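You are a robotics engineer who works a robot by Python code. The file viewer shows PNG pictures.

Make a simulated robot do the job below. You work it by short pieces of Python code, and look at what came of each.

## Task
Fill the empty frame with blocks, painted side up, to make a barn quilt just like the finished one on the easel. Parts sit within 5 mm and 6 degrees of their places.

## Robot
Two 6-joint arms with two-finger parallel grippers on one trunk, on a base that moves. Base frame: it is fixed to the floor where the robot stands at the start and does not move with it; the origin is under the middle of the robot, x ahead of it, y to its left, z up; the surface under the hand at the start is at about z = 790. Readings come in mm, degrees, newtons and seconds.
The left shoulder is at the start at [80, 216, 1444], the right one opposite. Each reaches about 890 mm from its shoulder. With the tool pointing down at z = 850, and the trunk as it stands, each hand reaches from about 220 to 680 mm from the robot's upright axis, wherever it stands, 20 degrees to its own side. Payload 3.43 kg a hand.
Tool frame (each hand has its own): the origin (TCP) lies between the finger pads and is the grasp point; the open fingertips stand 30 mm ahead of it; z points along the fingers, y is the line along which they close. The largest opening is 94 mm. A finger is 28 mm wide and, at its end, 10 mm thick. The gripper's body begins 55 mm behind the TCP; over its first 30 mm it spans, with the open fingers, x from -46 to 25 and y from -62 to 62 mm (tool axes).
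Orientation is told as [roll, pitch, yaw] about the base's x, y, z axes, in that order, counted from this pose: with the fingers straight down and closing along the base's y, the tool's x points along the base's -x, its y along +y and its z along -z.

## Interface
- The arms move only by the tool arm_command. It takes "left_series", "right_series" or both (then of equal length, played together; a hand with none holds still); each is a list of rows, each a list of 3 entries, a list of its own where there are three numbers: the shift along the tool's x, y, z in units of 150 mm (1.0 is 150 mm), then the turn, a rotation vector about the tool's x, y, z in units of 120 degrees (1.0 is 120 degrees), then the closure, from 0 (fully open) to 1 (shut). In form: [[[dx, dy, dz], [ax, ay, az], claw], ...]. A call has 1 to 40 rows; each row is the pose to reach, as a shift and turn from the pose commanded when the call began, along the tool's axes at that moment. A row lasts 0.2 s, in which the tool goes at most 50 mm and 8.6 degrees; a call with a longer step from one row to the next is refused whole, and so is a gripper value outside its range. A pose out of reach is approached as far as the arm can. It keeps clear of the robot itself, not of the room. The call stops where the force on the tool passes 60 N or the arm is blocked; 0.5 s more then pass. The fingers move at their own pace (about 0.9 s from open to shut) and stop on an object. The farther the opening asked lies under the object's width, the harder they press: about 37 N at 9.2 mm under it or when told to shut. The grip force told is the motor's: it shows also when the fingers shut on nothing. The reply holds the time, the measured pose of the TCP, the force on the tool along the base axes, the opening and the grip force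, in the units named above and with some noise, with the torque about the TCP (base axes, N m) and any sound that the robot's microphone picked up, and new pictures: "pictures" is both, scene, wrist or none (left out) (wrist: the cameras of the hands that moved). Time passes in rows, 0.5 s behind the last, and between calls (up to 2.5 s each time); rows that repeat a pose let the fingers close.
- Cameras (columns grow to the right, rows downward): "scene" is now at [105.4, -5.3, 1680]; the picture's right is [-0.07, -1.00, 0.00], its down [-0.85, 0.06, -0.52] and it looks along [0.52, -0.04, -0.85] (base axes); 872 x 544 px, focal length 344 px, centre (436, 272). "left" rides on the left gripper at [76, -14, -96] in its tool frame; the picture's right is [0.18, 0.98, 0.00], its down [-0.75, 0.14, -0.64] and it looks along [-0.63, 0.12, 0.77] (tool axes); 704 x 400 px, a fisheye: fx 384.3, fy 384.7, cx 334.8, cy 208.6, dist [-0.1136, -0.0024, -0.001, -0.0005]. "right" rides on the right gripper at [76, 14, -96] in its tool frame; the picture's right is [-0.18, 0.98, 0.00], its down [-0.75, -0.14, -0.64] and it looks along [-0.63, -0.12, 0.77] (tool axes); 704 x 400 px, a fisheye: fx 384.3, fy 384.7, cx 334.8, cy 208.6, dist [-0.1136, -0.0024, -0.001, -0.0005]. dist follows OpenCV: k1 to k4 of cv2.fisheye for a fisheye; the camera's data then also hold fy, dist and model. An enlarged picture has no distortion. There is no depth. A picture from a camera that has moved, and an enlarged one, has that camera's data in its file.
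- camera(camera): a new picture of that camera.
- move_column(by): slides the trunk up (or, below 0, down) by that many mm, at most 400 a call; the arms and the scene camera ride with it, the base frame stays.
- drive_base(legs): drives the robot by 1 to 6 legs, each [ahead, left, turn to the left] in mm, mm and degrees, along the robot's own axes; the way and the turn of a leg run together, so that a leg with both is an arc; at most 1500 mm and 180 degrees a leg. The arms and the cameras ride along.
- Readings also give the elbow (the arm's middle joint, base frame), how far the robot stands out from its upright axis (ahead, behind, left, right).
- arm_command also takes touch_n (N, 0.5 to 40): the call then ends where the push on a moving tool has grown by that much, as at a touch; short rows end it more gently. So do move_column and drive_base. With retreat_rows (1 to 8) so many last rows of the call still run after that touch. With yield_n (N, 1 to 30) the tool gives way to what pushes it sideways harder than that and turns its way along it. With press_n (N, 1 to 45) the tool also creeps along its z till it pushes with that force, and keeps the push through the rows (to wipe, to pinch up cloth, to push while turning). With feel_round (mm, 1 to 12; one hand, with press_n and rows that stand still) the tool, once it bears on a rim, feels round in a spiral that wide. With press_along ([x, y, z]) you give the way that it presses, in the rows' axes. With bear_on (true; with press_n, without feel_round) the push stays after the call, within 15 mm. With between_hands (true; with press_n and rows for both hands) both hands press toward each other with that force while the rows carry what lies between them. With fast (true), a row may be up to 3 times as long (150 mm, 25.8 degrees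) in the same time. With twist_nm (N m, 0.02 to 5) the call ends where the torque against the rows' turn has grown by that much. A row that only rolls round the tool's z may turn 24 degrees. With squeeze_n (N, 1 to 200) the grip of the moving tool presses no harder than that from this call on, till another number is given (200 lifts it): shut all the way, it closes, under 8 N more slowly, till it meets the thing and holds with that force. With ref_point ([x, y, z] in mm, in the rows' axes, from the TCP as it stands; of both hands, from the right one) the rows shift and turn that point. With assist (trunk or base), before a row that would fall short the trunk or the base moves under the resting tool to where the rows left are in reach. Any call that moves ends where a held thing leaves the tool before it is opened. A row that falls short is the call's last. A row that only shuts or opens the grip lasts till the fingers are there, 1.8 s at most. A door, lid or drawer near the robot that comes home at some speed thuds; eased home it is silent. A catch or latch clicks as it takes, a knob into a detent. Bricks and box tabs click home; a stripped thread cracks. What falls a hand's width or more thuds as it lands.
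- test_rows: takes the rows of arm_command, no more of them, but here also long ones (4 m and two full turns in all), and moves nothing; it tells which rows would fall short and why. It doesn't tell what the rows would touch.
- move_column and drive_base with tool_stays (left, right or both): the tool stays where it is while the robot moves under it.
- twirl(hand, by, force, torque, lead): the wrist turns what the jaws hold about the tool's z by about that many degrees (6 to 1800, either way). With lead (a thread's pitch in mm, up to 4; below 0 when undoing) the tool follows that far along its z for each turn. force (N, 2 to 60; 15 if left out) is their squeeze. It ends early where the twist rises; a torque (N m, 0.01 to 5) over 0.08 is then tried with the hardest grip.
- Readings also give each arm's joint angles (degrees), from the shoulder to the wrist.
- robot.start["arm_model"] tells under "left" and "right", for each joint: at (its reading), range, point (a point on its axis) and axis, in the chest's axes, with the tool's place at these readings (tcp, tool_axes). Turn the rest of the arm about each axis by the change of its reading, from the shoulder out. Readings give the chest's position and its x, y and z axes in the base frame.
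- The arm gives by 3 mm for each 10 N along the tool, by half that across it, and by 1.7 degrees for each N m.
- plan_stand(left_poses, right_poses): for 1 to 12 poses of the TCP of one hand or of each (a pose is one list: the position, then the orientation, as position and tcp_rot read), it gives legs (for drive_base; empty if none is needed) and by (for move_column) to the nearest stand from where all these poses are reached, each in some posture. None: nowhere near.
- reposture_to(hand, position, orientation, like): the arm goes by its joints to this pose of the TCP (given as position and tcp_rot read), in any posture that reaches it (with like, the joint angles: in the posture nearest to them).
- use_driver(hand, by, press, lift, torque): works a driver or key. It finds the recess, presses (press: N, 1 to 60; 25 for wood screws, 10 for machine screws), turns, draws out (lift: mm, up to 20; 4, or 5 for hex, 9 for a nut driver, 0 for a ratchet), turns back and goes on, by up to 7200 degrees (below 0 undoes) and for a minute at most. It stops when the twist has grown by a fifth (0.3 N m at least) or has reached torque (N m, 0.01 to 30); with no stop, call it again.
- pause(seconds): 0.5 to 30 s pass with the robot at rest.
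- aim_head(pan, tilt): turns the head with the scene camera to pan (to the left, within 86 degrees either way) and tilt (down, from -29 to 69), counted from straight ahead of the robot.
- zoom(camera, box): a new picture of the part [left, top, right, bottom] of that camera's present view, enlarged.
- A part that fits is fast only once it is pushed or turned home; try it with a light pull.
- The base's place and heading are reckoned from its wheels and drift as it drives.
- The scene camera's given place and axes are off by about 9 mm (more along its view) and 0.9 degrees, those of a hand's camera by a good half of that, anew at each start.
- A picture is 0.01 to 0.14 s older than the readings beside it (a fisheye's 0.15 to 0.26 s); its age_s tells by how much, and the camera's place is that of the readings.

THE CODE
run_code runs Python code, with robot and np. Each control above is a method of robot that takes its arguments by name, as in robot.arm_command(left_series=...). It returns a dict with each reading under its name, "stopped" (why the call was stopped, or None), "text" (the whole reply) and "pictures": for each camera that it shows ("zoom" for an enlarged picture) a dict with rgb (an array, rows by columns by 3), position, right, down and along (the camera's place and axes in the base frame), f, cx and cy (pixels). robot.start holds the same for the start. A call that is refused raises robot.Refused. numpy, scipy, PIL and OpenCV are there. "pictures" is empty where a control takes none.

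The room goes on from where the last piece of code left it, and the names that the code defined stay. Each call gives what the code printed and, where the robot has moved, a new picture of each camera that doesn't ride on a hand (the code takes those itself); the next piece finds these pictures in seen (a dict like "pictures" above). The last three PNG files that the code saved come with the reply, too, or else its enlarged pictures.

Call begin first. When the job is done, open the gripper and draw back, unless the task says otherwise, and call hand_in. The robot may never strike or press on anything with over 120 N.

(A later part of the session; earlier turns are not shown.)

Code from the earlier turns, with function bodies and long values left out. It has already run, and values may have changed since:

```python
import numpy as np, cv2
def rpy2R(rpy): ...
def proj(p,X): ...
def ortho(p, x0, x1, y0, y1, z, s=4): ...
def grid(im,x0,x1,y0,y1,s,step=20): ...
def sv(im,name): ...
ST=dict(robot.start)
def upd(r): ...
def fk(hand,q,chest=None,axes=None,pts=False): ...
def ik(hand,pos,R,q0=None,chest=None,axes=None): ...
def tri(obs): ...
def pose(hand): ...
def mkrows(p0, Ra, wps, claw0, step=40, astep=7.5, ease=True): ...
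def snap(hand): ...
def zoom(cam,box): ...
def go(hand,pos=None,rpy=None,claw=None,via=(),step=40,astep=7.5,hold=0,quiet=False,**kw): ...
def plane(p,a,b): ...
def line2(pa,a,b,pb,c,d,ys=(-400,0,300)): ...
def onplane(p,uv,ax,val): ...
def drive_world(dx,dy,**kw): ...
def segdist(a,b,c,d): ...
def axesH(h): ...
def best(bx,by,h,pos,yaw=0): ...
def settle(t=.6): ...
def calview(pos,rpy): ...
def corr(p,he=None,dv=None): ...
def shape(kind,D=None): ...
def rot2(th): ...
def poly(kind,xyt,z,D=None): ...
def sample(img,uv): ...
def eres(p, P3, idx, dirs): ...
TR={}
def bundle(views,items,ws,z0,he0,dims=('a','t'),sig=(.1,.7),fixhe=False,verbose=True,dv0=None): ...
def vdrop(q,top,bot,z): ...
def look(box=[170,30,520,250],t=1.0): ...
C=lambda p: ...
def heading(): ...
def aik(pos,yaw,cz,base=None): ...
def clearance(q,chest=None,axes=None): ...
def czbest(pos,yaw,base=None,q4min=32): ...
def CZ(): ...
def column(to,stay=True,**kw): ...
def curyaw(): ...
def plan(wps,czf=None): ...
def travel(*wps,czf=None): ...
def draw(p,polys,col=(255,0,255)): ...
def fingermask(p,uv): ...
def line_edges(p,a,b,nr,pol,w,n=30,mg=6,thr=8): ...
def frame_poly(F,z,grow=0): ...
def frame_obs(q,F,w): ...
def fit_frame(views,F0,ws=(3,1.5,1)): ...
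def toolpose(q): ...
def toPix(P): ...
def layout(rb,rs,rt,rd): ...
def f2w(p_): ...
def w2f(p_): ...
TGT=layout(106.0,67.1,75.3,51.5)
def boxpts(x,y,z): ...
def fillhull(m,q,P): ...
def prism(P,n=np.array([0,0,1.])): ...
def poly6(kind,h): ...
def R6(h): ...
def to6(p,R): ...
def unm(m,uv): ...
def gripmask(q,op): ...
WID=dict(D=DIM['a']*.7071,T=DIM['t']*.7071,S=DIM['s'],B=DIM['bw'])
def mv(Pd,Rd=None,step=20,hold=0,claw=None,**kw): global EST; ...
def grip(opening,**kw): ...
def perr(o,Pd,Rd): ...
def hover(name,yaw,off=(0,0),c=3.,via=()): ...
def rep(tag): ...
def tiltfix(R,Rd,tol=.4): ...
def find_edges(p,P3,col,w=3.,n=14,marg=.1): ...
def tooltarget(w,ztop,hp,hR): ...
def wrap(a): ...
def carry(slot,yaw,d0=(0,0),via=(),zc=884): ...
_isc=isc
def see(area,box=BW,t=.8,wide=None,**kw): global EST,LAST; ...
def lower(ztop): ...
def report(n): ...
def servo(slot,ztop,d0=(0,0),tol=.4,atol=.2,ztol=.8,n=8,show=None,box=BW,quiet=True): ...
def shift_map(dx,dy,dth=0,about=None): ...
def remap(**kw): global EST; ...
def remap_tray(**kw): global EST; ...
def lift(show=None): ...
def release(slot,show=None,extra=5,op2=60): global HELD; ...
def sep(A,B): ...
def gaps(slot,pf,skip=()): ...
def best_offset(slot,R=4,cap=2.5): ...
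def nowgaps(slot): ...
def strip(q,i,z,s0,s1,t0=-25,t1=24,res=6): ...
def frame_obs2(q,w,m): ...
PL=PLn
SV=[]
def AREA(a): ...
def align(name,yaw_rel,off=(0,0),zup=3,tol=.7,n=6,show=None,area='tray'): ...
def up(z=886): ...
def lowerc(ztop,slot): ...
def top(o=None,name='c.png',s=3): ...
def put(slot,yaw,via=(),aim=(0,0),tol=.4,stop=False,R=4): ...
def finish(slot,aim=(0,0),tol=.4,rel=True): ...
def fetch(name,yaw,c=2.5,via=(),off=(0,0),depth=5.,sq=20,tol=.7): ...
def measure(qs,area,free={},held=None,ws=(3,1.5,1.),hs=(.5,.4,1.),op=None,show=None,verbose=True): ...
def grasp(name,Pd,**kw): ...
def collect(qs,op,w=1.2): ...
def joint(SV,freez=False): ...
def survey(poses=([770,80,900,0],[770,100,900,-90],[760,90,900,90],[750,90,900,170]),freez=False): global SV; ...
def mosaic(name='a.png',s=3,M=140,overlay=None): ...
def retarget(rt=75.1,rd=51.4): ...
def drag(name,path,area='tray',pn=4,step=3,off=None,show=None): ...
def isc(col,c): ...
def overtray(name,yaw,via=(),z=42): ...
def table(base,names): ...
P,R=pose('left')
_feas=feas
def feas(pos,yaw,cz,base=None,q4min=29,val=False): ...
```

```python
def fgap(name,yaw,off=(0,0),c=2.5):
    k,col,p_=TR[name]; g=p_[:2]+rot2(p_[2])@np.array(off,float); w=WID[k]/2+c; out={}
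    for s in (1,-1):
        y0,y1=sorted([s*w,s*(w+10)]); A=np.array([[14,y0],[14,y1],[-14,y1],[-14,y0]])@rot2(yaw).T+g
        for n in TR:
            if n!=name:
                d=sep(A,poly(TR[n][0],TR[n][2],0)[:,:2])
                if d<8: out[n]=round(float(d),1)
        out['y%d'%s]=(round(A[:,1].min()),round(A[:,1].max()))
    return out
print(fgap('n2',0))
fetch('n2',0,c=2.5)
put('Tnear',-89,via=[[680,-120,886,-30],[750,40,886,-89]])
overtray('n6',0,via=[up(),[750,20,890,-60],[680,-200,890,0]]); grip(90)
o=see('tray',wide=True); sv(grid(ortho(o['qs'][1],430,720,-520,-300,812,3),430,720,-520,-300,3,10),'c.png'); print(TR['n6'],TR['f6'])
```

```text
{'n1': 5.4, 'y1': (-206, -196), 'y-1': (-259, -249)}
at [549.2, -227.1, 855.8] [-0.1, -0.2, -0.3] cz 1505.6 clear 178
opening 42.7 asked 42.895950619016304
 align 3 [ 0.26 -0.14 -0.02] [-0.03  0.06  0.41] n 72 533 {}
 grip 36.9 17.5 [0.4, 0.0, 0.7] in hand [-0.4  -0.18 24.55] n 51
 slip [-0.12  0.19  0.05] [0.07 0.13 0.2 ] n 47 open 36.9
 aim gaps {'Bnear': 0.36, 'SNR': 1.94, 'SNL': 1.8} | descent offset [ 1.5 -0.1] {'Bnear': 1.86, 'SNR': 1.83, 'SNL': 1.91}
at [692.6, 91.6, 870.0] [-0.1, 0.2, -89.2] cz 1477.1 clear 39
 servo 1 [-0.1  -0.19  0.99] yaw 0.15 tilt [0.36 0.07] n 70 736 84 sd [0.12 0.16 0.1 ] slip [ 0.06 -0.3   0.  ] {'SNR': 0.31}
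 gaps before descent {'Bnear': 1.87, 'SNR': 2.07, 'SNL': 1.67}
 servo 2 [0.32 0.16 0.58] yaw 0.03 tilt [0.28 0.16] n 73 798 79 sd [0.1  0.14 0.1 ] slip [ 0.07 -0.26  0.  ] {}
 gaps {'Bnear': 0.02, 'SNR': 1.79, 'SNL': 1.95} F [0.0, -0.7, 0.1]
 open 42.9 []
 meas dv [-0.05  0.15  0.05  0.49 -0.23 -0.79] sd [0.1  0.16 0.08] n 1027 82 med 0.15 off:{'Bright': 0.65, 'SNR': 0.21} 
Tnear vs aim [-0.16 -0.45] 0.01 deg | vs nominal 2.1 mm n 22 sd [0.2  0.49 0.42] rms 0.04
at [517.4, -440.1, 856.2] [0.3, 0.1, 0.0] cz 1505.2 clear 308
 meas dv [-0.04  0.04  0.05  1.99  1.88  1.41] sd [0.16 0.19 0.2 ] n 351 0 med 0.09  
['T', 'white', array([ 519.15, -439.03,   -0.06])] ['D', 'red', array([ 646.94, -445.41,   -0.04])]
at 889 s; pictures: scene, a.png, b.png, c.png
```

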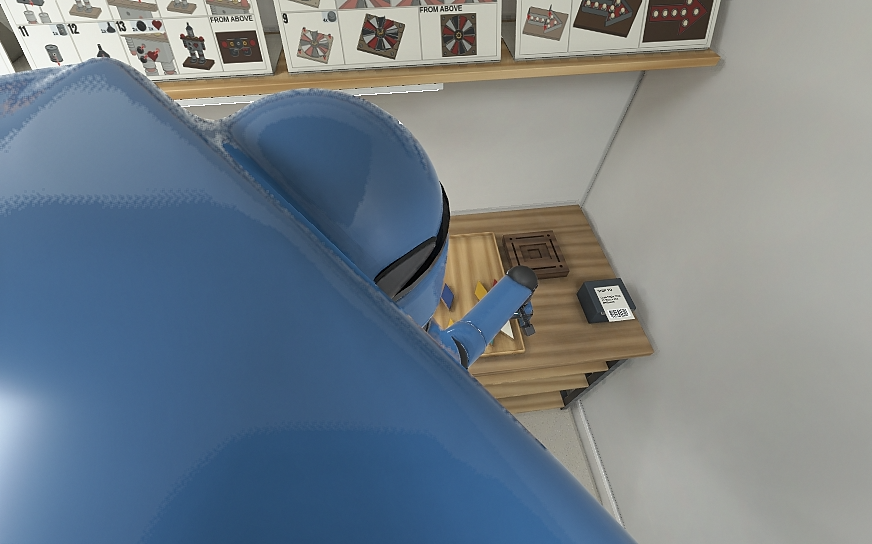

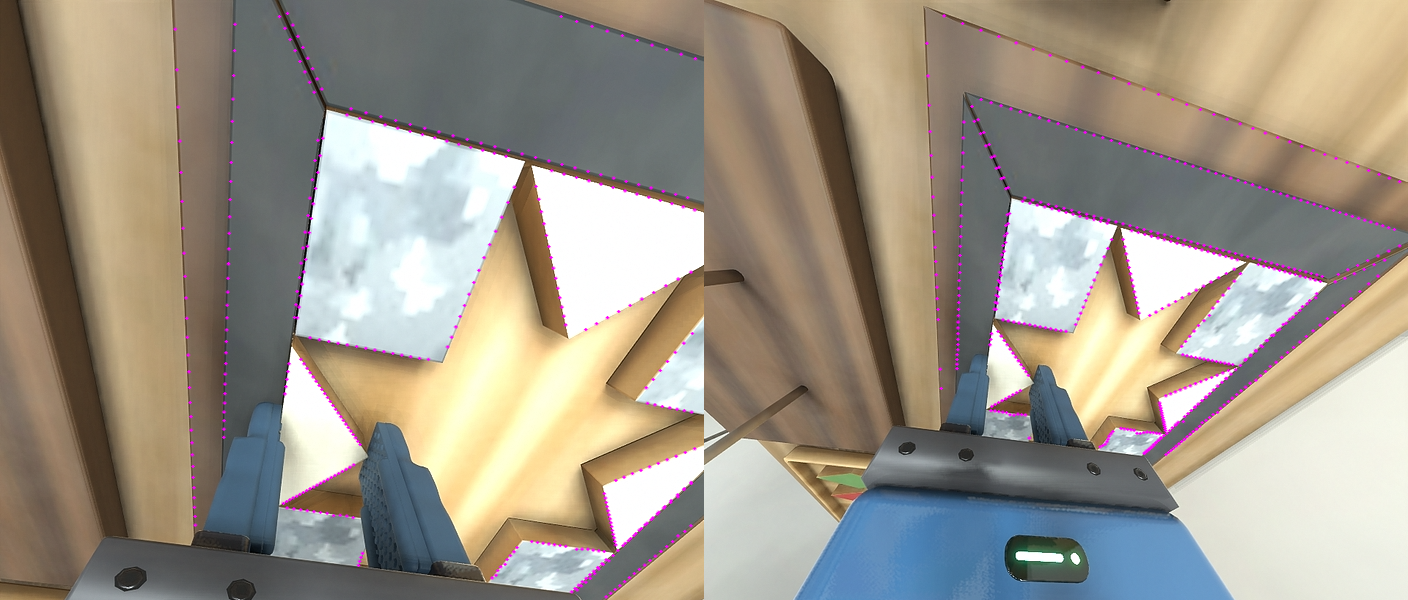

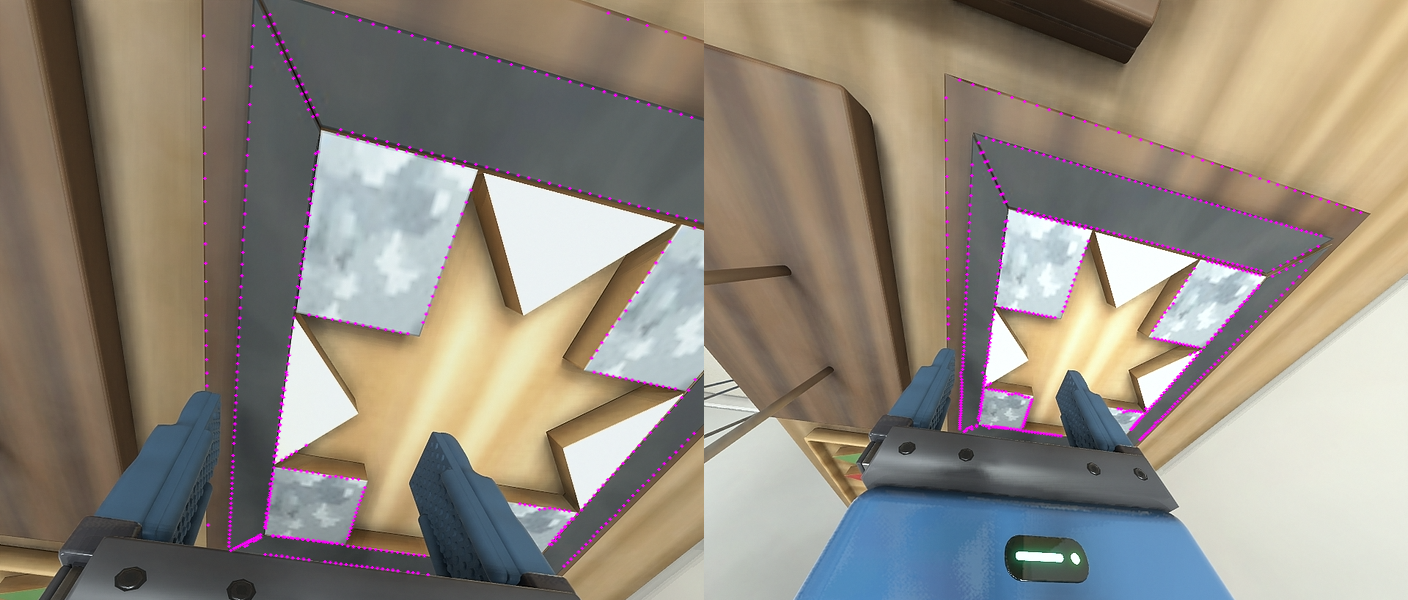

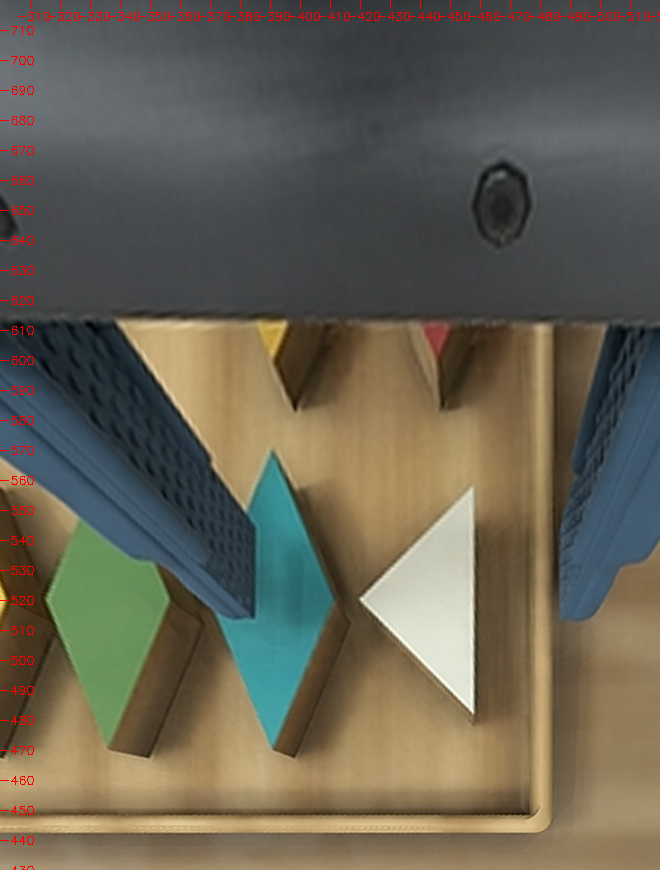

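```python
def isc(col,c):
    r,g,b=[c[...,i].astype(float) for i in range(3)]
    if col=='dark': return (r+g+b<450)&(g-r>-6)&(g-r<15)&(abs(b-g)<13)
    if col=='tin': return (r+g+b>170)&(b>.98*r)&(b<1.3*r)
    if col=='white': return (r+g+b>270)&(b>.83*r)&(b<1.08*r)&(g>.94*r)
    return _isc(col,c)
drag('n6',[[34,-4]]); print(fgap('n6',0))
fetch('n6',0,c=2.5)
put('Tright',1,via=[[680,-200,886,0]],aim=(0,-.2))
def survey(poses=([760,80,900,0],[760,90,900,-90],[760,90,900,90],[750,90,900,170]),freez=False):
    global SV
    SV=[]; grip(92)
    travel(up(895),poses[0],czf=min(czbest(p_[:3],0,q4min=34) for p_ in poses))
    for p_ in poses:
        travel(p_); o=see('frame',verbose=False,ws=(3,1.5)); o['op']=ST['left_opening']; SV.append(o)
    joint(SV,freez)
survey(); _=mosaic('c.png')
retarget()
for n in TGT:
    if n[0]=='D': print(n,gaps(n,TGT[n][2]))
```

```text
STOP: stopped in row 4 (left hand): the force on the tool changed by as much as was asked; the c [518.1, -445.6, 843.6] [1.1, -0.2, 0.8]
 dragged [551.4, -450.6, 844.5] [-1.8, 0.0, 3.4] None
 moved [30.   -4.37 -0.14] n 90 {}
{'n5': 6.2, 'y1': (-422, -412), 'y-1': (-475, -465)}
at [550.2, -444.0, 856.0] [-0.1, -0.2, 0.0] cz 1505.2 clear 309
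opening 42.6 asked 42.895950619016304
 align 3 [0.14 0.15 0.22] [-0.18  0.11 -0.09] n 75 430 {}
 grip 36.7 17.4 [0.5, 0.3, -0.4] in hand [-0.4  -0.13 24.88] n 54
 slip [-0.05  0.17  0.03] [ 0.12 -0.06  0.02] n 49 open 36.7
 aim gaps {'Bright': 0.79, 'SFR': 2.01, 'SNR': 1.99} | descent offset [-0.   1.2] {'Bright': 1.99, 'SFR': 2.01, 'SNR': 1.99}
at [767.8, 17.7, 867.3] [-0.1, -0.1, 1.0] cz 1419.1 clear 68
 servo 2 [-0.29 -0.13 -0.2 ] yaw 0.09 tilt [-0.6  -0.06] n 63 912 115 sd [0.1  0.14 0.09] slip [ 0.02 -0.17 -0.  ] {'Bfar': 0.82}
 gaps before descent {'Bright': 2.05, 'SFR': 1.75, 'SNR': 2.26}
 servo 1 [ 0.25  0.18 -0.18] yaw 0.10 tilt [-0.48  0.01] n 57 803 104 sd [0.1  0.13 0.09] slip [-0.08 -0.18 -0.  ] {}
 gaps {'Bright': 0.35, 'SFR': 2.29, 'SNR': 1.7} F [-0.3, 0.3, -0.6]
 open 43.0 []
 meas dv [-0.07 -0.14 -0.01  0.42  0.48  0.52] sd [0.09 0.15 0.06] n 1255 107 med 0.11 off:{'Bfar': 0.28} 
Tright vs aim [-0.1  -0.47] 0.13 deg | vs nominal 2.2 mm n 90 sd [0.11 0.06 0.17] rms 0.06
at [760.1, 79.5, 900.4] [-0.1, 0.6, -0.1] cz 1441.3 clear 72
at [759.3, 80.4, 901.3] [-0.2, -0.4, -0.2] cz 1441.3 clear 68
at [760.5, 89.4, 899.4] [0.0, 0.1, -90.2] cz 1441.3 clear 72
at [760.3, 90.3, 900.1] [0.1, -0.1, 90.2] cz 1441.3 clear 72
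at [748.8, 90.1, 899.3] [0.1, 0.0, 170.0] cz 1441.3 clear 60
joint: n 5763 med 0.075 rim bias 0.11 dv mean [ 0.04 -0.04  0.01 -0.38  0.55 -1.23]
  Bfar vs aim [ 0.39 -1.12] 0.09 deg | vs nominal 1.9 mm  
  Bleft vs aim [-1.04  0.05] 0.29 deg | vs nominal 1.6 mm  
  Bnear vs aim [-0.06 -0.05] 0.13 deg | vs nominal 1.2 mm  
  Bright vs aim [-1.19 -0.46] 0.03 deg | vs nominal 2.0 mm  
  SFR vs aim [-0.51 -0.08] -0.11 deg | vs nominal 1.6 mm  
  SFL vs aim [-0.54 -0.78] -0.02 deg | vs nominal 0.9 mm  
  SNR vs aim [-0.31  0.04] 0.21 deg | vs nominal 2.0 mm  
  SNL vs aim [-0.21 -0.62] 0.26 deg | vs nominal 1.7 mm  
  Tfar vs aim [0.46 0.22] 0.14 deg | vs nominal 1.3 mm  
  Tleft vs aim [ 0.13 -0.61] -0.16 deg | vs nominal 0.5 mm  
  Tnear vs aim [ 0.05 -0.12] 0.16 deg | vs nominal 1.8 mm  
  Tright vs aim [ 0.03 -0.36] 0.05 deg | vs nominal 2.0 mm  
star centre [-0.39 -0.36]
D0 {'Bfar': 2.45, 'SFL': 1.12, 'Tfar': 1.21}
D1 {'Bleft': 2.34, 'SFL': 1.4, 'Tleft': 0.62}
D2 {'Bleft': 1.95, 'SNL': 1.25, 'Tleft': 0.8}
D3 {'Bnear': 1.49, 'SNL': 1.17, 'Tnear': 1.23}
D4 {'Bnear': 1.31, 'SNR': 1.05, 'Tnear': 1.03}
D5 {'Bright': 1.86, 'SNR': 1.37, 'Tright': 1.39}
D6 {'Bright': 1.81, 'SFR': 1.38, 'Tright': 1.41}
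D7 {'Bfar': 2.57, 'SFR': 1.22, 'Tfar': 1.62}
at 957 s; pictures: scene, a.png, b.png, c.png
```

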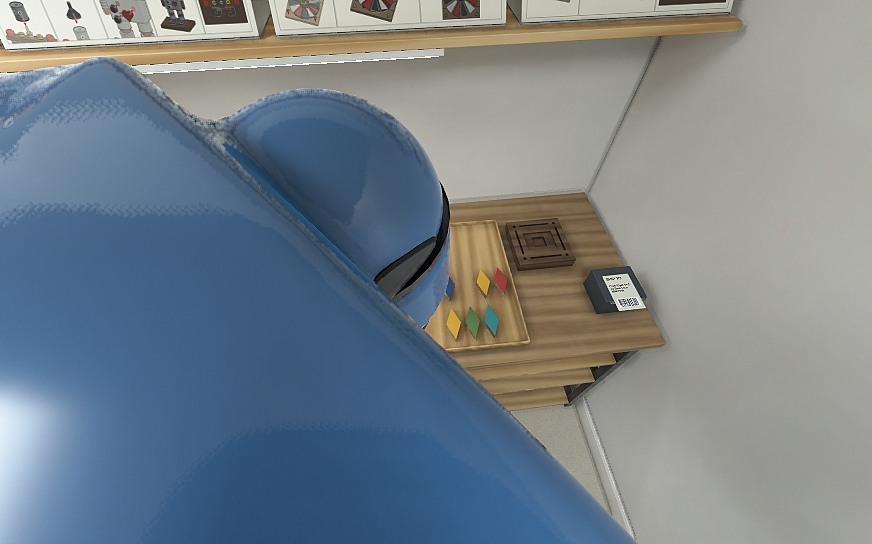

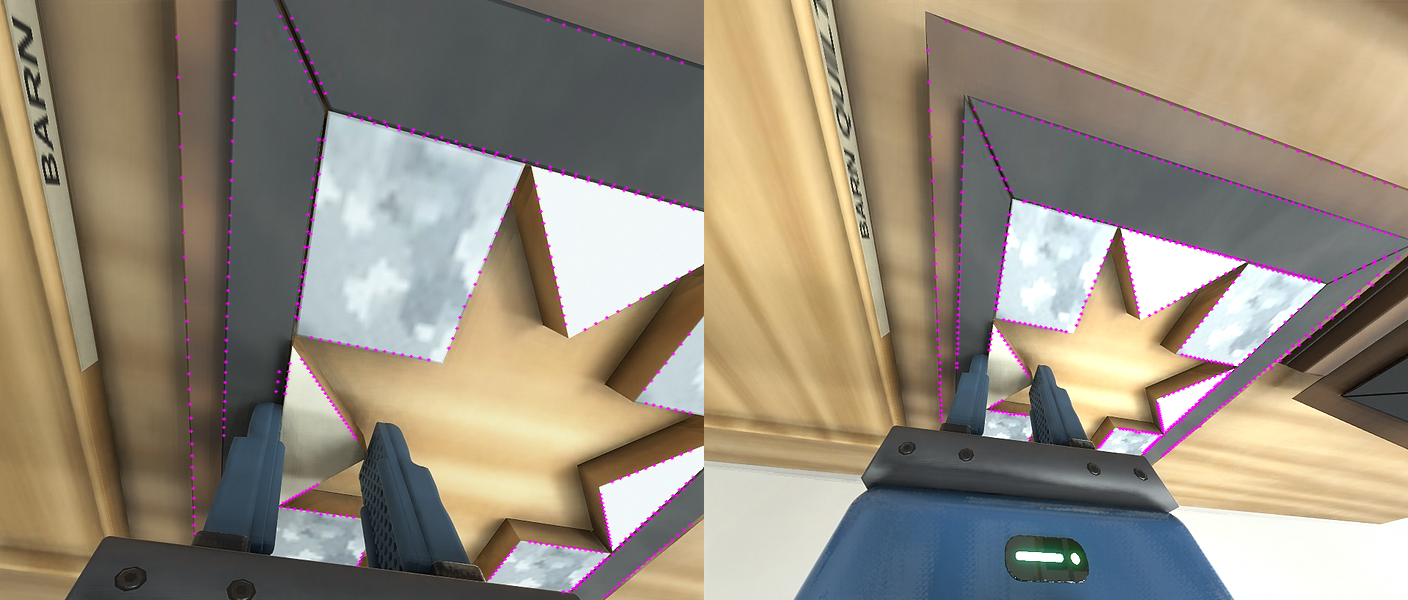

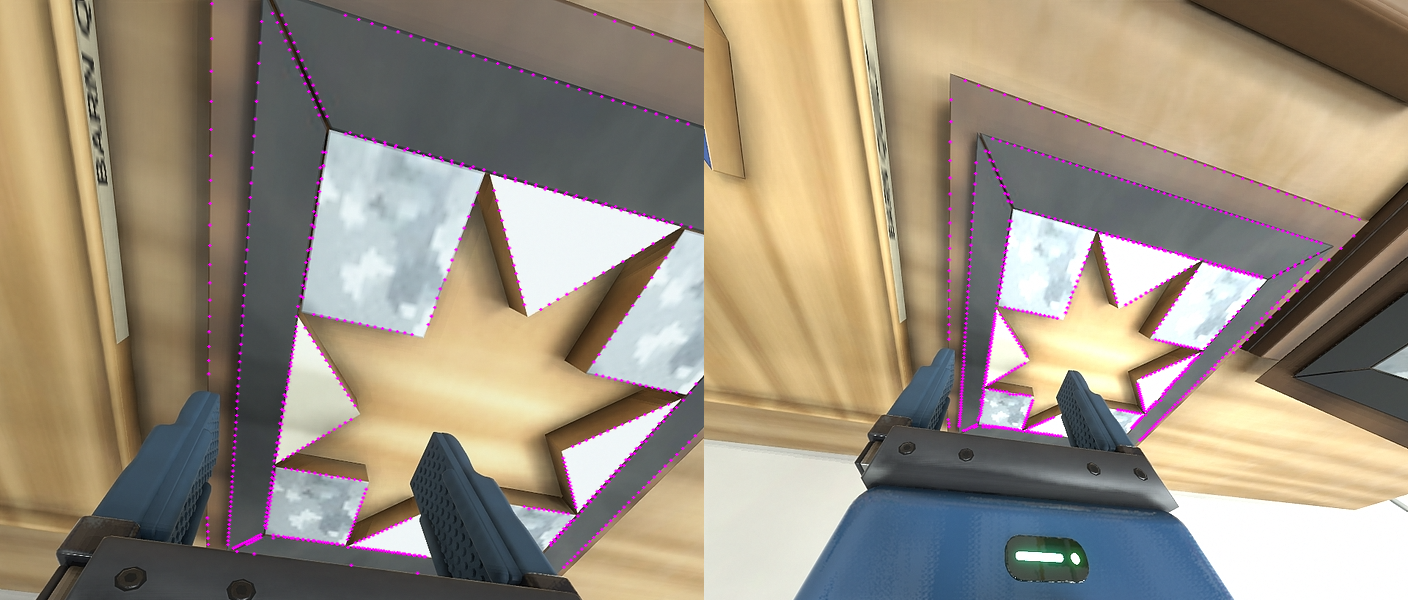

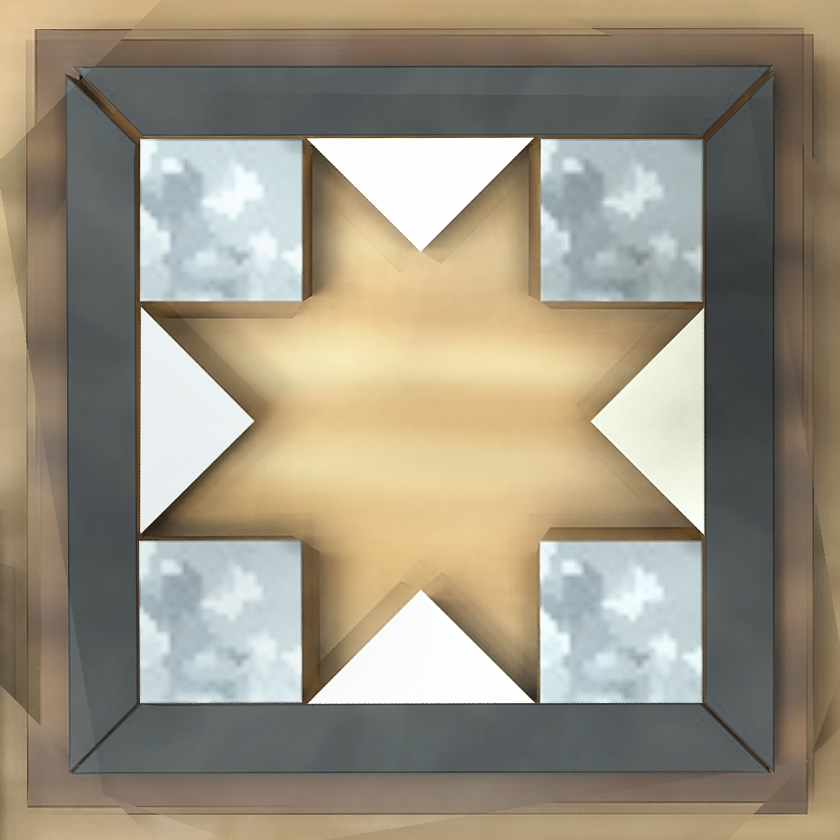

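```python
def dgrasp(name,yaw,c=2.2):
    def sc(s):
        off=rot2(yaw)@[s,0]; g=fgap(name,yaw+TR[name][2][2],off,c); v=[x for k,x in g.items() if k[0]!='y']+[3.5,-94-g['y1'][1],g['y-1'][0]+478]
        return min(v)-.08*abs(s)
    s=max(np.arange(-6,6.1,1),key=sc); off=rot2(yaw)@[s,0]; print(name,'s',s,'score %.1f'%sc(s),fgap(name,yaw,off,c)); return off,sc(s)
def dfetch(name,yaw,via=(),c=2.2):
    off,scv=dgrasp(name,yaw,c); assert scv>1.2
    fetch(name,yaw,c=c,off=off,via=via,tol=.6)
for n in ('n0','n1','n3','n4','f1','f3','f5','f6'): dgrasp(n,22.5)
dfetch('n1',22.5,via=[[750,20,895,90],[660,-170,890,22.5],[540,-176,880,22.5]])
put('D6',-44,via=[[660,-170,886,0],[770,0,886,-44]])
```

```text
n0 s -5.0 score -4.4 {'y1': (-110, -90), 'n1': -0.2, 'y-1': (-158, -138)}
n1 s -6.0 score 2.9 {'n0': 3.4, 'y1': (-164, -144), 'y-1': (-212, -192)}
n3 s 6.0 score 2.9 {'y1': (-267, -247), 'n4': 3.4, 'y-1': (-316, -296)}
n4 s -1.0 score -0.2 {'n3': -0.1, 'y1': (-324, -304), 'n5': -0.0, 'y-1': (-372, -352)}
f1 s 6.0 score 3.0 {'y1': (-159, -139), 'f2': 3.6, 'y-1': (-207, -187)}
f3 s -6.0 score 2.7 {'f2': 3.2, 'y1': (-272, -252), 'y-1': (-320, -300)}
f5 s 6.0 score 2.8 {'y1': (-375, -355), 'f6': 3.3, 'y-1': (-423, -403)}
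f6 s 3.0 score -0.2 {'f5': 0.1, 'y1': (-430, -410), 'y-1': (-478, -458)}
n1 s -6.0 score 2.9 {'n0': 3.4, 'y1': (-164, -144), 'y-1': (-212, -192)}
at [512.3, -176.5, 856.6] [0.2, 0.0, 22.6] cz 1506.7 clear 135
opening 41.5 asked 42.08254770648236
 align 1 [ 0.18  0.39 -0.15] [-0.31 -0.09  0.02] n 76 316 {}
 grip 37.1 17.9 [0.6, 0.2, 0.1] in hand [-5.72  0.11 24.99] n 58
 slip [-0.12 -0.    0.01] [ 0.07 -0.02  0.16] n 55 open 37.1
 aim gaps {'Bright': 1.81, 'SFR': 1.38, 'Tright': 1.41} | descent offset [-1.2  2.8] {'Bright': 4.61, 'SFR': 2.59, 'Tright': 2.55}
at [784.2, 52.8, 867.8] [-0.3, -0.2, -44.0] cz 1388.4 clear 57
 servo 1 [ 0.34 -0.36  0.04] yaw -0.07 tilt [-0.17  0.23] n 82 1052 60 sd [0.11 0.1  0.06] slip [ 0.26 -0.01 -0.  ] {'Bfar': 0.31, 'Bright': 0.23}
 gaps before descent {'Bright': 5.0, 'SFR': 2.87, 'Tright': 2.6}
 servo 1 [-0.1  -0.19  0.32] yaw 0.10 tilt [-0.17  0.36] n 83 895 59 sd [0.11 0.09 0.06] slip [0.27 0.01 0.01] {'Bfar': 0.26, 'Tright': 0.28}
 gaps {'Bright': 1.97, 'SFR': 1.37, 'Tright': 1.54} F [0.2, 0.1, 1.2]
 open 43.4 []
 meas dv [-0.05 -0.01  0.05  1.76  1.07 -1.5 ] sd [0.11 0.1  0.05] n 1360 70 med 0.09 off:{'Bfar': 0.37, 'Bright': 0.28, 'Tright': 0.21} 
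D6 vs aim [-0.07  0.05] -0.14 deg | vs nominal 1.2 mm n 108 sd [0.09 0.13 0.14] rms 0.17
at 994 s; pictures: scene, c.png, a.png, b.png
```

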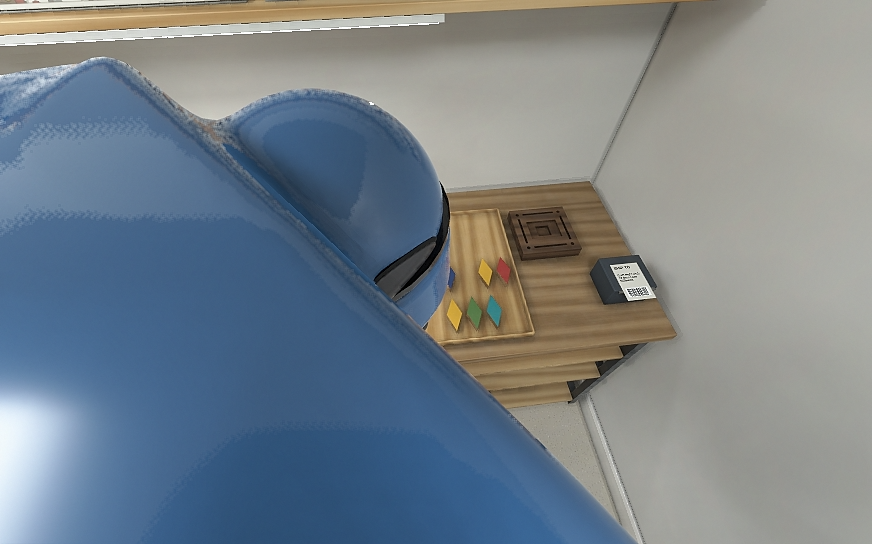

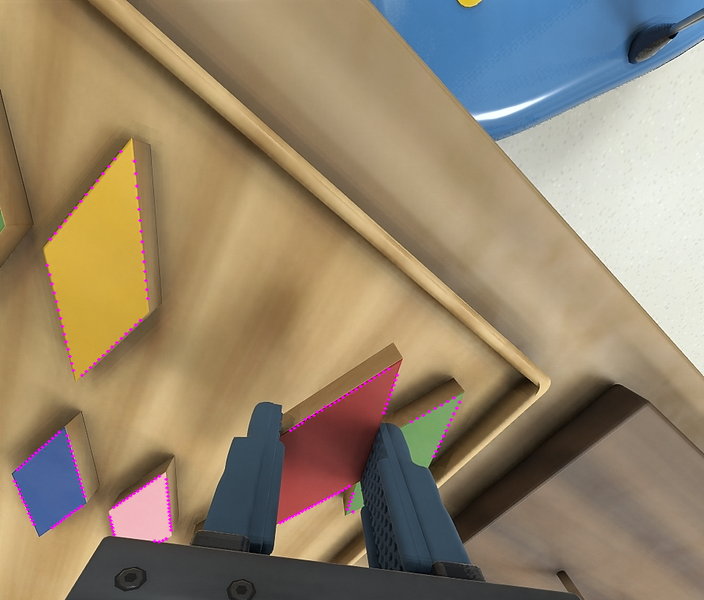

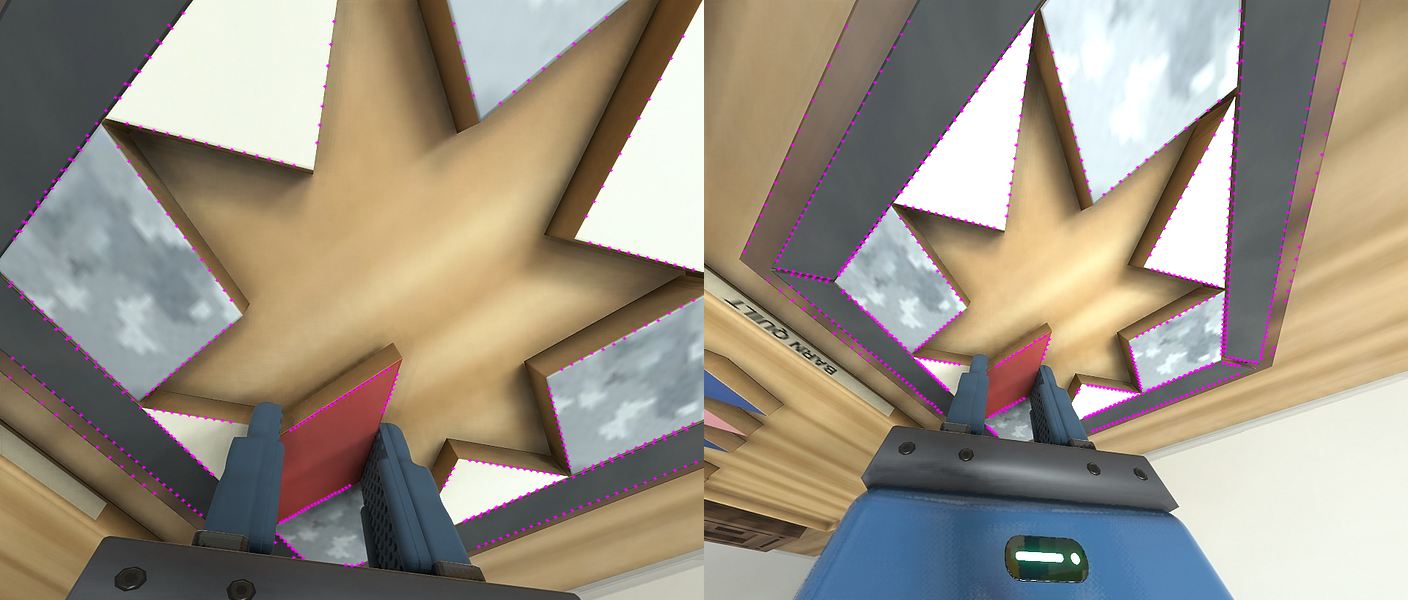

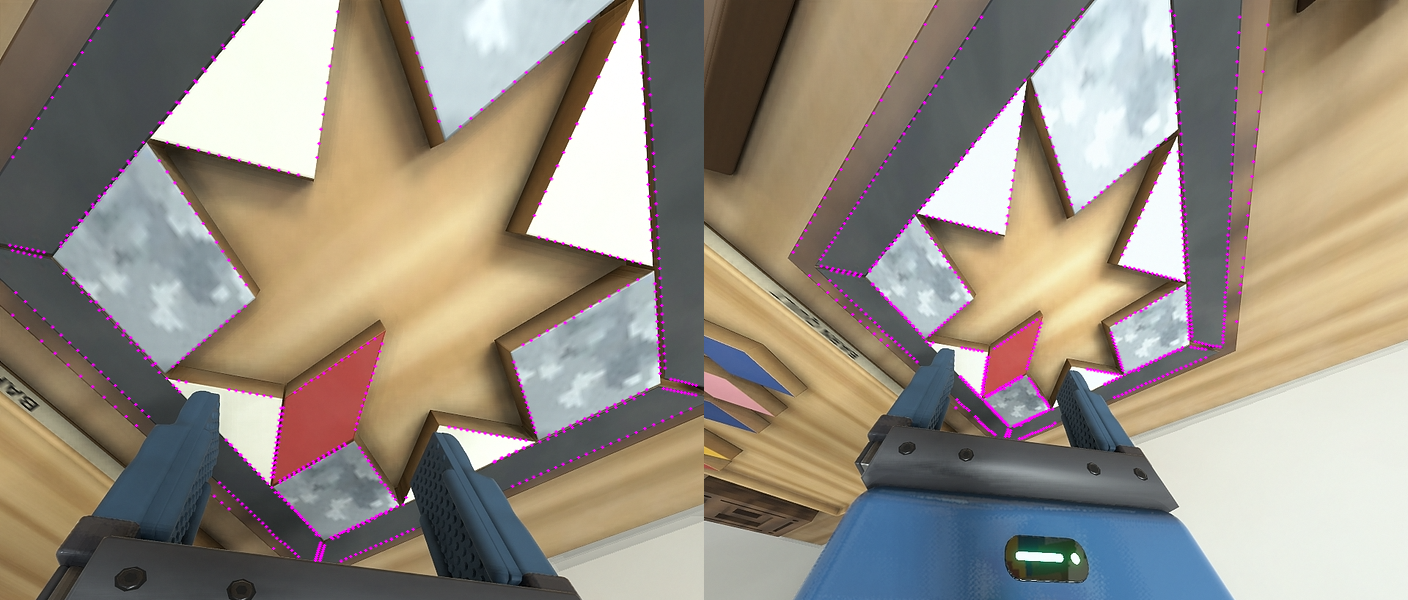

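```python
overtray('n0',0,via=[up(),[740,0,890,-20],[660,-160,890,0],[545,-135,880,0]])
drag('n0',[[16,-24]])
dfetch('n0',-22.5)
put('D5',46,via=[[660,-170,886,0],[750,0,886,46]])
dfetch('f1',-22.5,via=[up(),[720,-60,890,0]])
put('D4',1,via=[[750,0,886,1]])
```

```text
at [518.9, -120.5, 857.3] [0.2, 0.1, 0.2] cz 1503.6 clear 72
  STOP: stopped in row 4 (left hand): the force on the tool changed by as much as was asked; the c [517.8, -122.8, 843.4] [0.3, -0.2, 0.5]
 dragged [530.9, -146.2, 844.7] [-0.6, 0.8, 4.3] None
 moved [ 13.71 -21.38   0.21] n 108 {}
n0 s 0.0 score 3.5 {'y1': (-129, -109), 'y-1': (-177, -157)}
at [532.4, -143.4, 856.5] [0.2, 0.0, -22.2] cz 1506.2 clear 100
opening 41.5 asked 42.08254770648236
 align 2 [-0.57  0.17  0.42] [-0.32  0.15 -0.13] n 91 202 {}
 grip 37.4 17.8 [-0.3, 0.0, -0.4] in hand [ 0.21 -0.37 24.74] n 74
 slip [-0.25 -0.05  0.03] [0.12 0.03 0.17] n 69 open 37.4
 aim gaps {'Bright': 1.86, 'SNR': 1.37, 'Tright': 1.39, 'D6': 1.57} | descent offset [0.1 0.2] {'Bright': 2.06, 'SNR': 1.48, 'Tright': 1.47, 'D6': 1.47}
at [749.4, 44.5, 866.1] [0.1, 0.1, 46.5] cz 1436.7 clear 57
 servo 5 [-0.15  0.37  0.42] yaw -0.06 tilt [0.18 0.03] n 103 1044 158 sd [0.11 0.16 0.05] slip [ 0.33 -0.17  0.03] {'Bfar': 0.34, 'Bleft': 0.23, 'Tfar': 0.26}
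 gaps before descent {'Bright': 1.67, 'SNR': 1.67, 'Tright': 1.1, 'D6': 1.31}
 servo 5 [-0.14 -0.43  0.28] yaw -0.08 tilt [0.14 0.03] n 104 969 142 sd [0.11 0.16 0.05] slip [ 0.46 -0.17  0.03] {'Bfar': 0.22, 'Bleft': 0.27, 'Tright': 0.35}
 gaps {'Bright': 2.26, 'SNR': 1.58, 'Tright': 1.58, 'D6': 1.41} F [0.2, 0.4, 0.4]
 open 43.1 []
 meas dv [-0.04  0.04 -0.05 -0.94  1.57 -0.62] sd [0.12 0.17 0.05] n 1126 158 med 0.11 off:{'Tright': 0.79} 
D5 vs aim [0.19 0.78] 0.00 deg | vs nominal 0.8 mm n 108 sd [0.07 0.1  0.1 ] rms 0.05
f1 s -6.0 score 3.0 {'y1': (-159, -139), 'f2': 3.5, 'y-1': (-207, -187)}
at [641.1, -172.4, 854.9] [0.2, 0.2, -22.3] cz 1503.3 clear 169
opening 42.4 asked 42.08254770648236
 align 2 [ 0.09 -0.54  0.18] [-0.18  0.18  0.17] n 90 304 {}
 grip 37.3 17.7 [-0.5, -0.4, -0.4] in hand [-5.93 -0.17 24.9 ] n 72
 slip [ 0.01 -0.05  0.04] [0.08 0.06 0.01] n 69 open 37.3
 aim gaps {'Bnear': 1.31, 'SNR': 1.05, 'Tnear': 1.03, 'D6': 2.87, 'D5': 1.23} | descent offset [0.2 0.1] {'Bnear': 1.51, 'SNR': 1.15, 'Tnear': 1.1, 'D6': 2.72, 'D5': 1.16}
at [715.7, 71.3, 866.4] [-0.1, -0.2, 1.5] cz 1466.5 clear 47
 servo 6 [-0.   -0.38  1.22] yaw -0.25 tilt [-0.05 -0.06] n 103 973 155 sd [0.15 0.13 0.05] slip [ 0.24 -0.03  0.02] {'Tright': 0.46}
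 gaps before descent {'Bnear': 1.6, 'SNR': 1.53, 'Tnear': 0.95, 'D6': 3.19, 'D5': 1.4}
 servo 1 [0.35 0.15 0.11] yaw 0.14 tilt [-0.11 -0.04] n 96 911 138 sd [0.15 0.12 0.05] slip [ 0.27 -0.05  0.02] {'Tright': 0.5}
 gaps {'Bnear': 0.91, 'SNR': 0.89, 'Tnear': 0.77, 'D6': 3.18, 'D5': 1.27} F [-0.1, 0.4, -0.4]
 open 43.2 []
 meas dv [ 0.05  0.04  0.01  1.68  1.31 -1.05] sd [0.15 0.16 0.06] n 1003 150 med 0.09 off:{'Tright': 0.81} 
D4 vs aim [-0.19 -0.36] -0.13 deg | vs nominal 1.9 mm n 104 sd [0.12 0.08 0.13] rms 0.12
at 1097 s; pictures: scene, c.png, a.png, b.png
```

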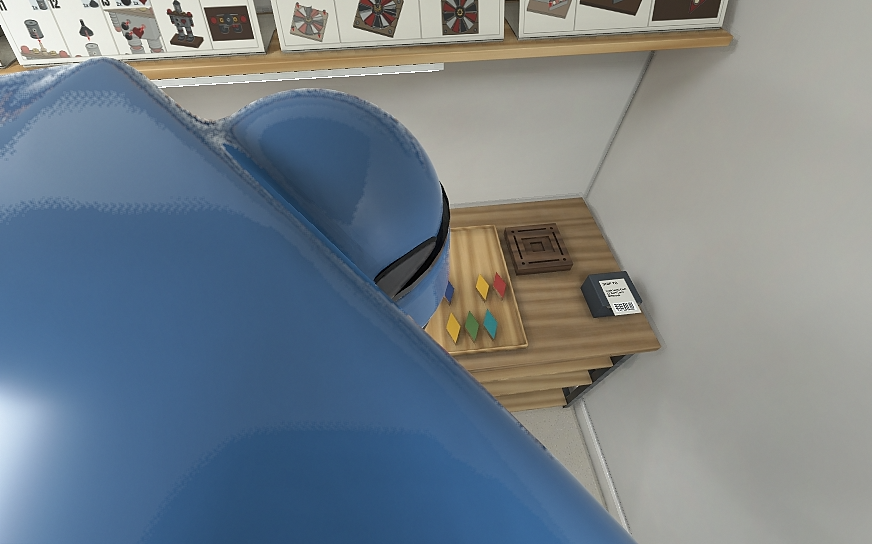

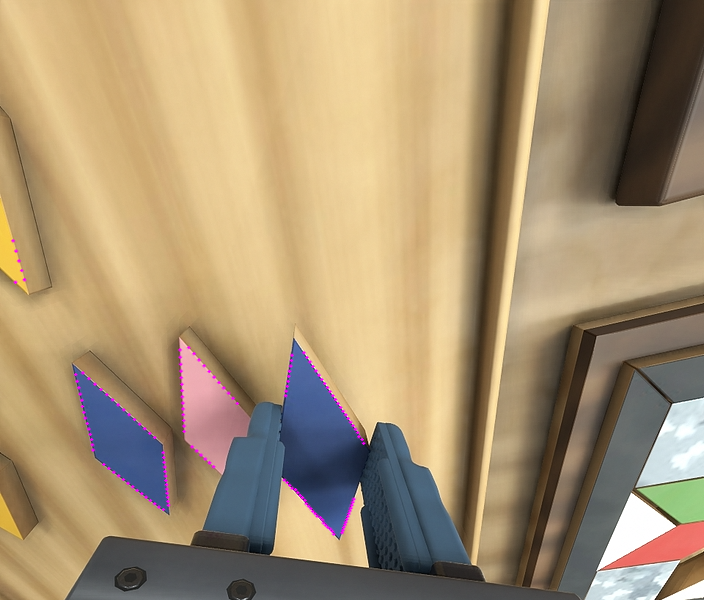

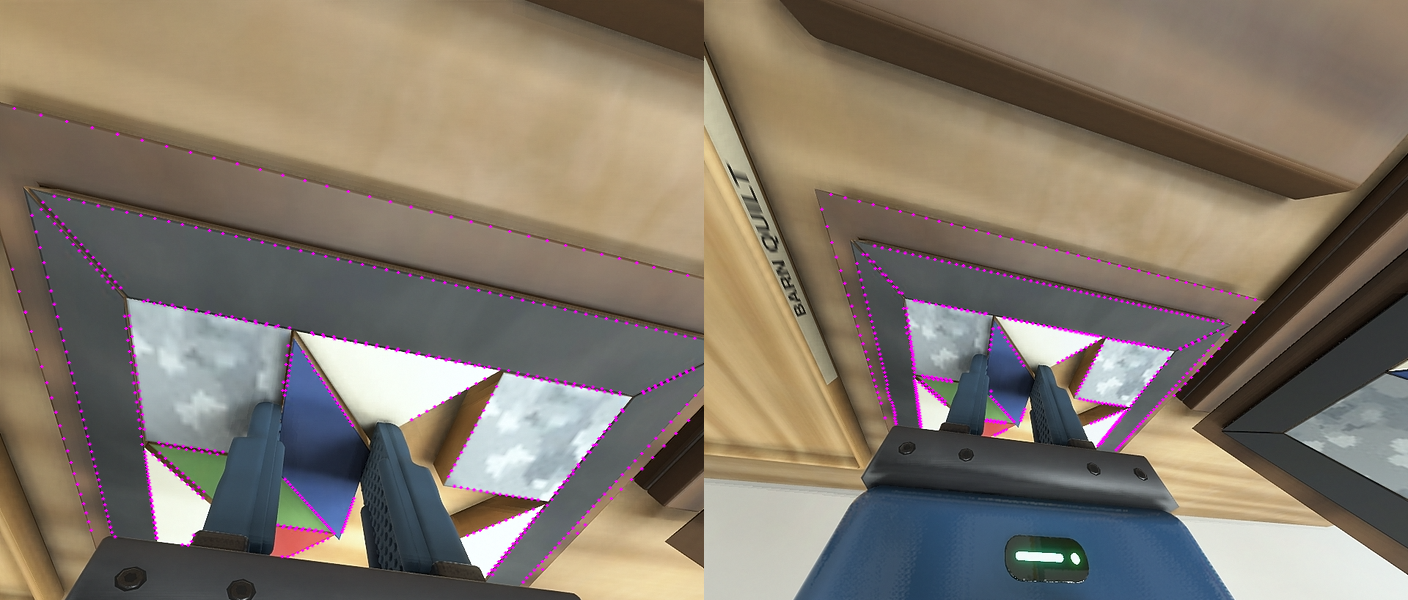

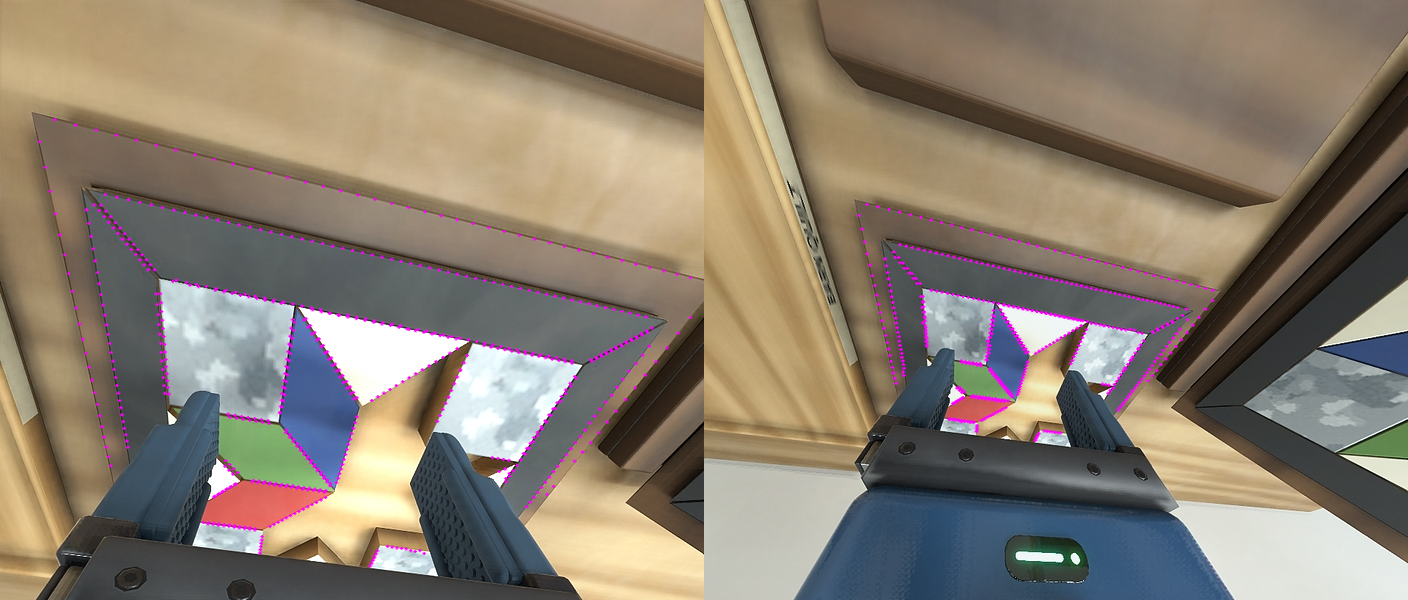

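```python
def best_offset(slot,R=4,cap=2.5):
    def f(d):
        g=np.array(list(gaps(slot,TGT[slot][2]+np.r_[d,0]).values())+[6]); return .4*np.log(np.exp(-g/.4).sum()+np.exp(-cap/.4))+.07*np.hypot(*d)+max(0,np.hypot(*d)-R)
    c=[(x,y) for x in np.arange(-R,R+.1,.5) for y in np.arange(-R,R+.1,.5)]; d=np.array(min(c,key=f))
    c=[d+(x,y) for x in np.arange(-.4,.41,.1) for y in np.arange(-.4,.41,.1)]; d=np.array(min(c,key=f))
    print(' aim gaps',gaps(slot,TGT[slot][2]),'| descent offset',d,gaps(slot,TGT[slot][2]+np.r_[d,0])); return d
dfetch('n3',22.5,via=[up(),[700,-80,890,10],[600,-250,885,22.5]])
put('D3',1,via=[[660,-170,886,0],[750,0,886,1]])
survey(); _=mosaic('c.png')
for n in TGT:
    if n[0]=='D' and n not in PL: print(n,gaps(n,TGT[n][2]))
```

```text
n3 s 6.0 score 2.9 {'y1': (-267, -247), 'n4': 3.4, 'y-1': (-316, -296)}
column: None 1501.1 1506
at [523.4, -279.7, 854.7] [0.1, -0.2, 22.5] cz 1501.1 clear 234
opening 42.5 asked 42.08254770648236
 align 4 [-0.35 -0.26 -0.62] [-0.15  0.05 -0.37] n 68 362 {}
 grip 37.4 17.8 [-0.1, -0.2, 1.2] in hand [ 5.59 -0.07 24.51] n 63
 slip [-0.09  0.03 -0.04] [ 0.09  0.13 -0.05] n 56 open 37.4
 aim gaps {'Bnear': 1.49, 'SNL': 1.17, 'Tnear': 1.23, 'D6': 2.88, 'D5': 2.41, 'D4': 2.0} | descent offset [ 1.4 -0.2] {'Bnear': 2.89, 'SNL': 1.38, 'Tnear': 2.08, 'D6': 2.54, 'D5': 1.85, 'D4': 1.8}
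at [726.1, 111.7, 865.6] [-0.2, -0.1, 1.3] cz 1428.3 clear 29
 servo 4 [ 0.02 -0.13  0.35] yaw 0.12 tilt [-0.35 -0.  ] n 72 1105 135 sd [0.13 0.13 0.05] slip [ 0.18 -0.06  0.  ] {'Bright': 0.23, 'Tright': 0.7, 'D6': 0.31}
 gaps before descent {'Bnear': 2.92, 'SNL': 1.16, 'Tnear': 2.14, 'D6': 2.57, 'D5': 1.88, 'D4': 1.94}
 servo 2 [ 0.04  0.37 -0.01] yaw 0.07 tilt [-0.3   0.05] n 78 980 119 sd [0.14 0.13 0.05] slip [ 0.12 -0.07  0.  ] {'Bright': 0.25, 'Tright': 0.68, 'D6': 0.43}
 gaps {'Bnear': 1.47, 'SNL': 1.49, 'Tnear': 0.92, 'D6': 2.94, 'D5': 2.15, 'D4': 1.64} F [0.8, 0.0, 0.0]
 open 42.2 []
 meas dv [ 0.02 -0.05 -0.06  0.2   1.64  0.1 ] sd [0.14 0.13 0.05] n 1234 144 med 0.12 off:{'Bright': 0.21, 'SFL': 0.22, 'Tright': 0.42} 
D3 vs aim [ 0.42 -0.54] -0.52 deg | vs nominal 1.0 mm n 106 sd [0.11 0.07 0.11] rms 0.06
at [760.2, 79.8, 900.7] [-0.1, 0.3, 0.2] cz 1444.3 clear 74
at [760.2, 79.8, 900.5] [-0.1, -0.1, -0.4] cz 1444.3 clear 72
at [761.5, 91.3, 898.9] [0.0, 0.0, -90.1] cz 1444.3 clear 76
at [758.1, 89.5, 901.6] [0.2, -0.3, 90.2] cz 1444.3 clear 73
at [750.3, 90.8, 898.4] [-0.1, 0.2, 169.8] cz 1444.3 clear 62
joint: n 7302 med 0.079 rim bias 0.14 dv mean [ 0.07 -0.01  0.03 -0.09 -0.12 -0.25]
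  Bfar vs aim [ 0.45 -1.22] 0.07 deg | vs nominal 2.0 mm  
  Bleft vs aim [-1.    0.02] 0.26 deg | vs nominal 1.5 mm  
  Bnear vs aim [-0.05 -0.03] 0.13 deg | vs nominal 1.1 mm  
  Bright vs aim [-1.22 -0.53] 0.03 deg | vs nominal 2.0 mm  
  SFR vs aim [-0.48 -0.18] -0.12 deg | vs nominal 1.7 mm  
  SFL vs aim [-0.43 -0.85] -0.05 deg | vs nominal 1.0 mm  
  SNR vs aim [-0.23 -0.01] 0.18 deg | vs nominal 2.0 mm  
  SNL vs aim [-0.15 -0.66] 0.24 deg | vs nominal 1.6 mm  
  Tfar vs aim [0.48 0.16] 0.08 deg | vs nominal 1.4 mm  
  Tleft vs aim [ 0.17 -0.62] -0.19 deg | vs nominal 0.4 mm  
  Tnear vs aim [-0.02 -0.14] 0.12 deg | vs nominal 1.8 mm  
  Tright vs aim [ 1.57 -0.6 ] 0.04 deg | vs nominal 2.5 mm  
  D6 vs aim [ 0.01 -0.38] -0.36 deg | vs nominal 1.7 mm  
  D5 vs aim [0.27 0.81] -0.04 deg | vs nominal 0.7 mm  
  D4 vs aim [-0.11 -0.39] -0.25 deg | vs nominal 1.8 mm  
  D3 vs aim [ 0.5  -0.54] -0.40 deg | vs nominal 1.0 mm  
D0 {'Bfar': 2.53, 'SFL': 1.04, 'Tfar': 1.36, 'D6': 3.09, 'D5': 2.53, 'D4': 2.26, 'D3': 3.19}
D1 {'Bleft': 2.29, 'SFL': 1.49, 'Tleft': 0.49, 'D6': 3.23, 'D5': 1.36, 'D4': 3.42, 'D3': 3.17}
D2 {'Bleft': 1.94, 'SNL': 1.2, 'Tleft': 0.83, 'D6': 1.99, 'D5': 2.48, 'D4': 3.42, 'D3': 1.63}
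D7 {'Bfar': 2.62, 'SFR': 1.31, 'Tfar': 1.63, 'D6': 1.63, 'D5': 2.53, 'D4': 3.26, 'D3': 2.02}
at 1158 s; pictures: scene, a.png, b.png, c.png
```

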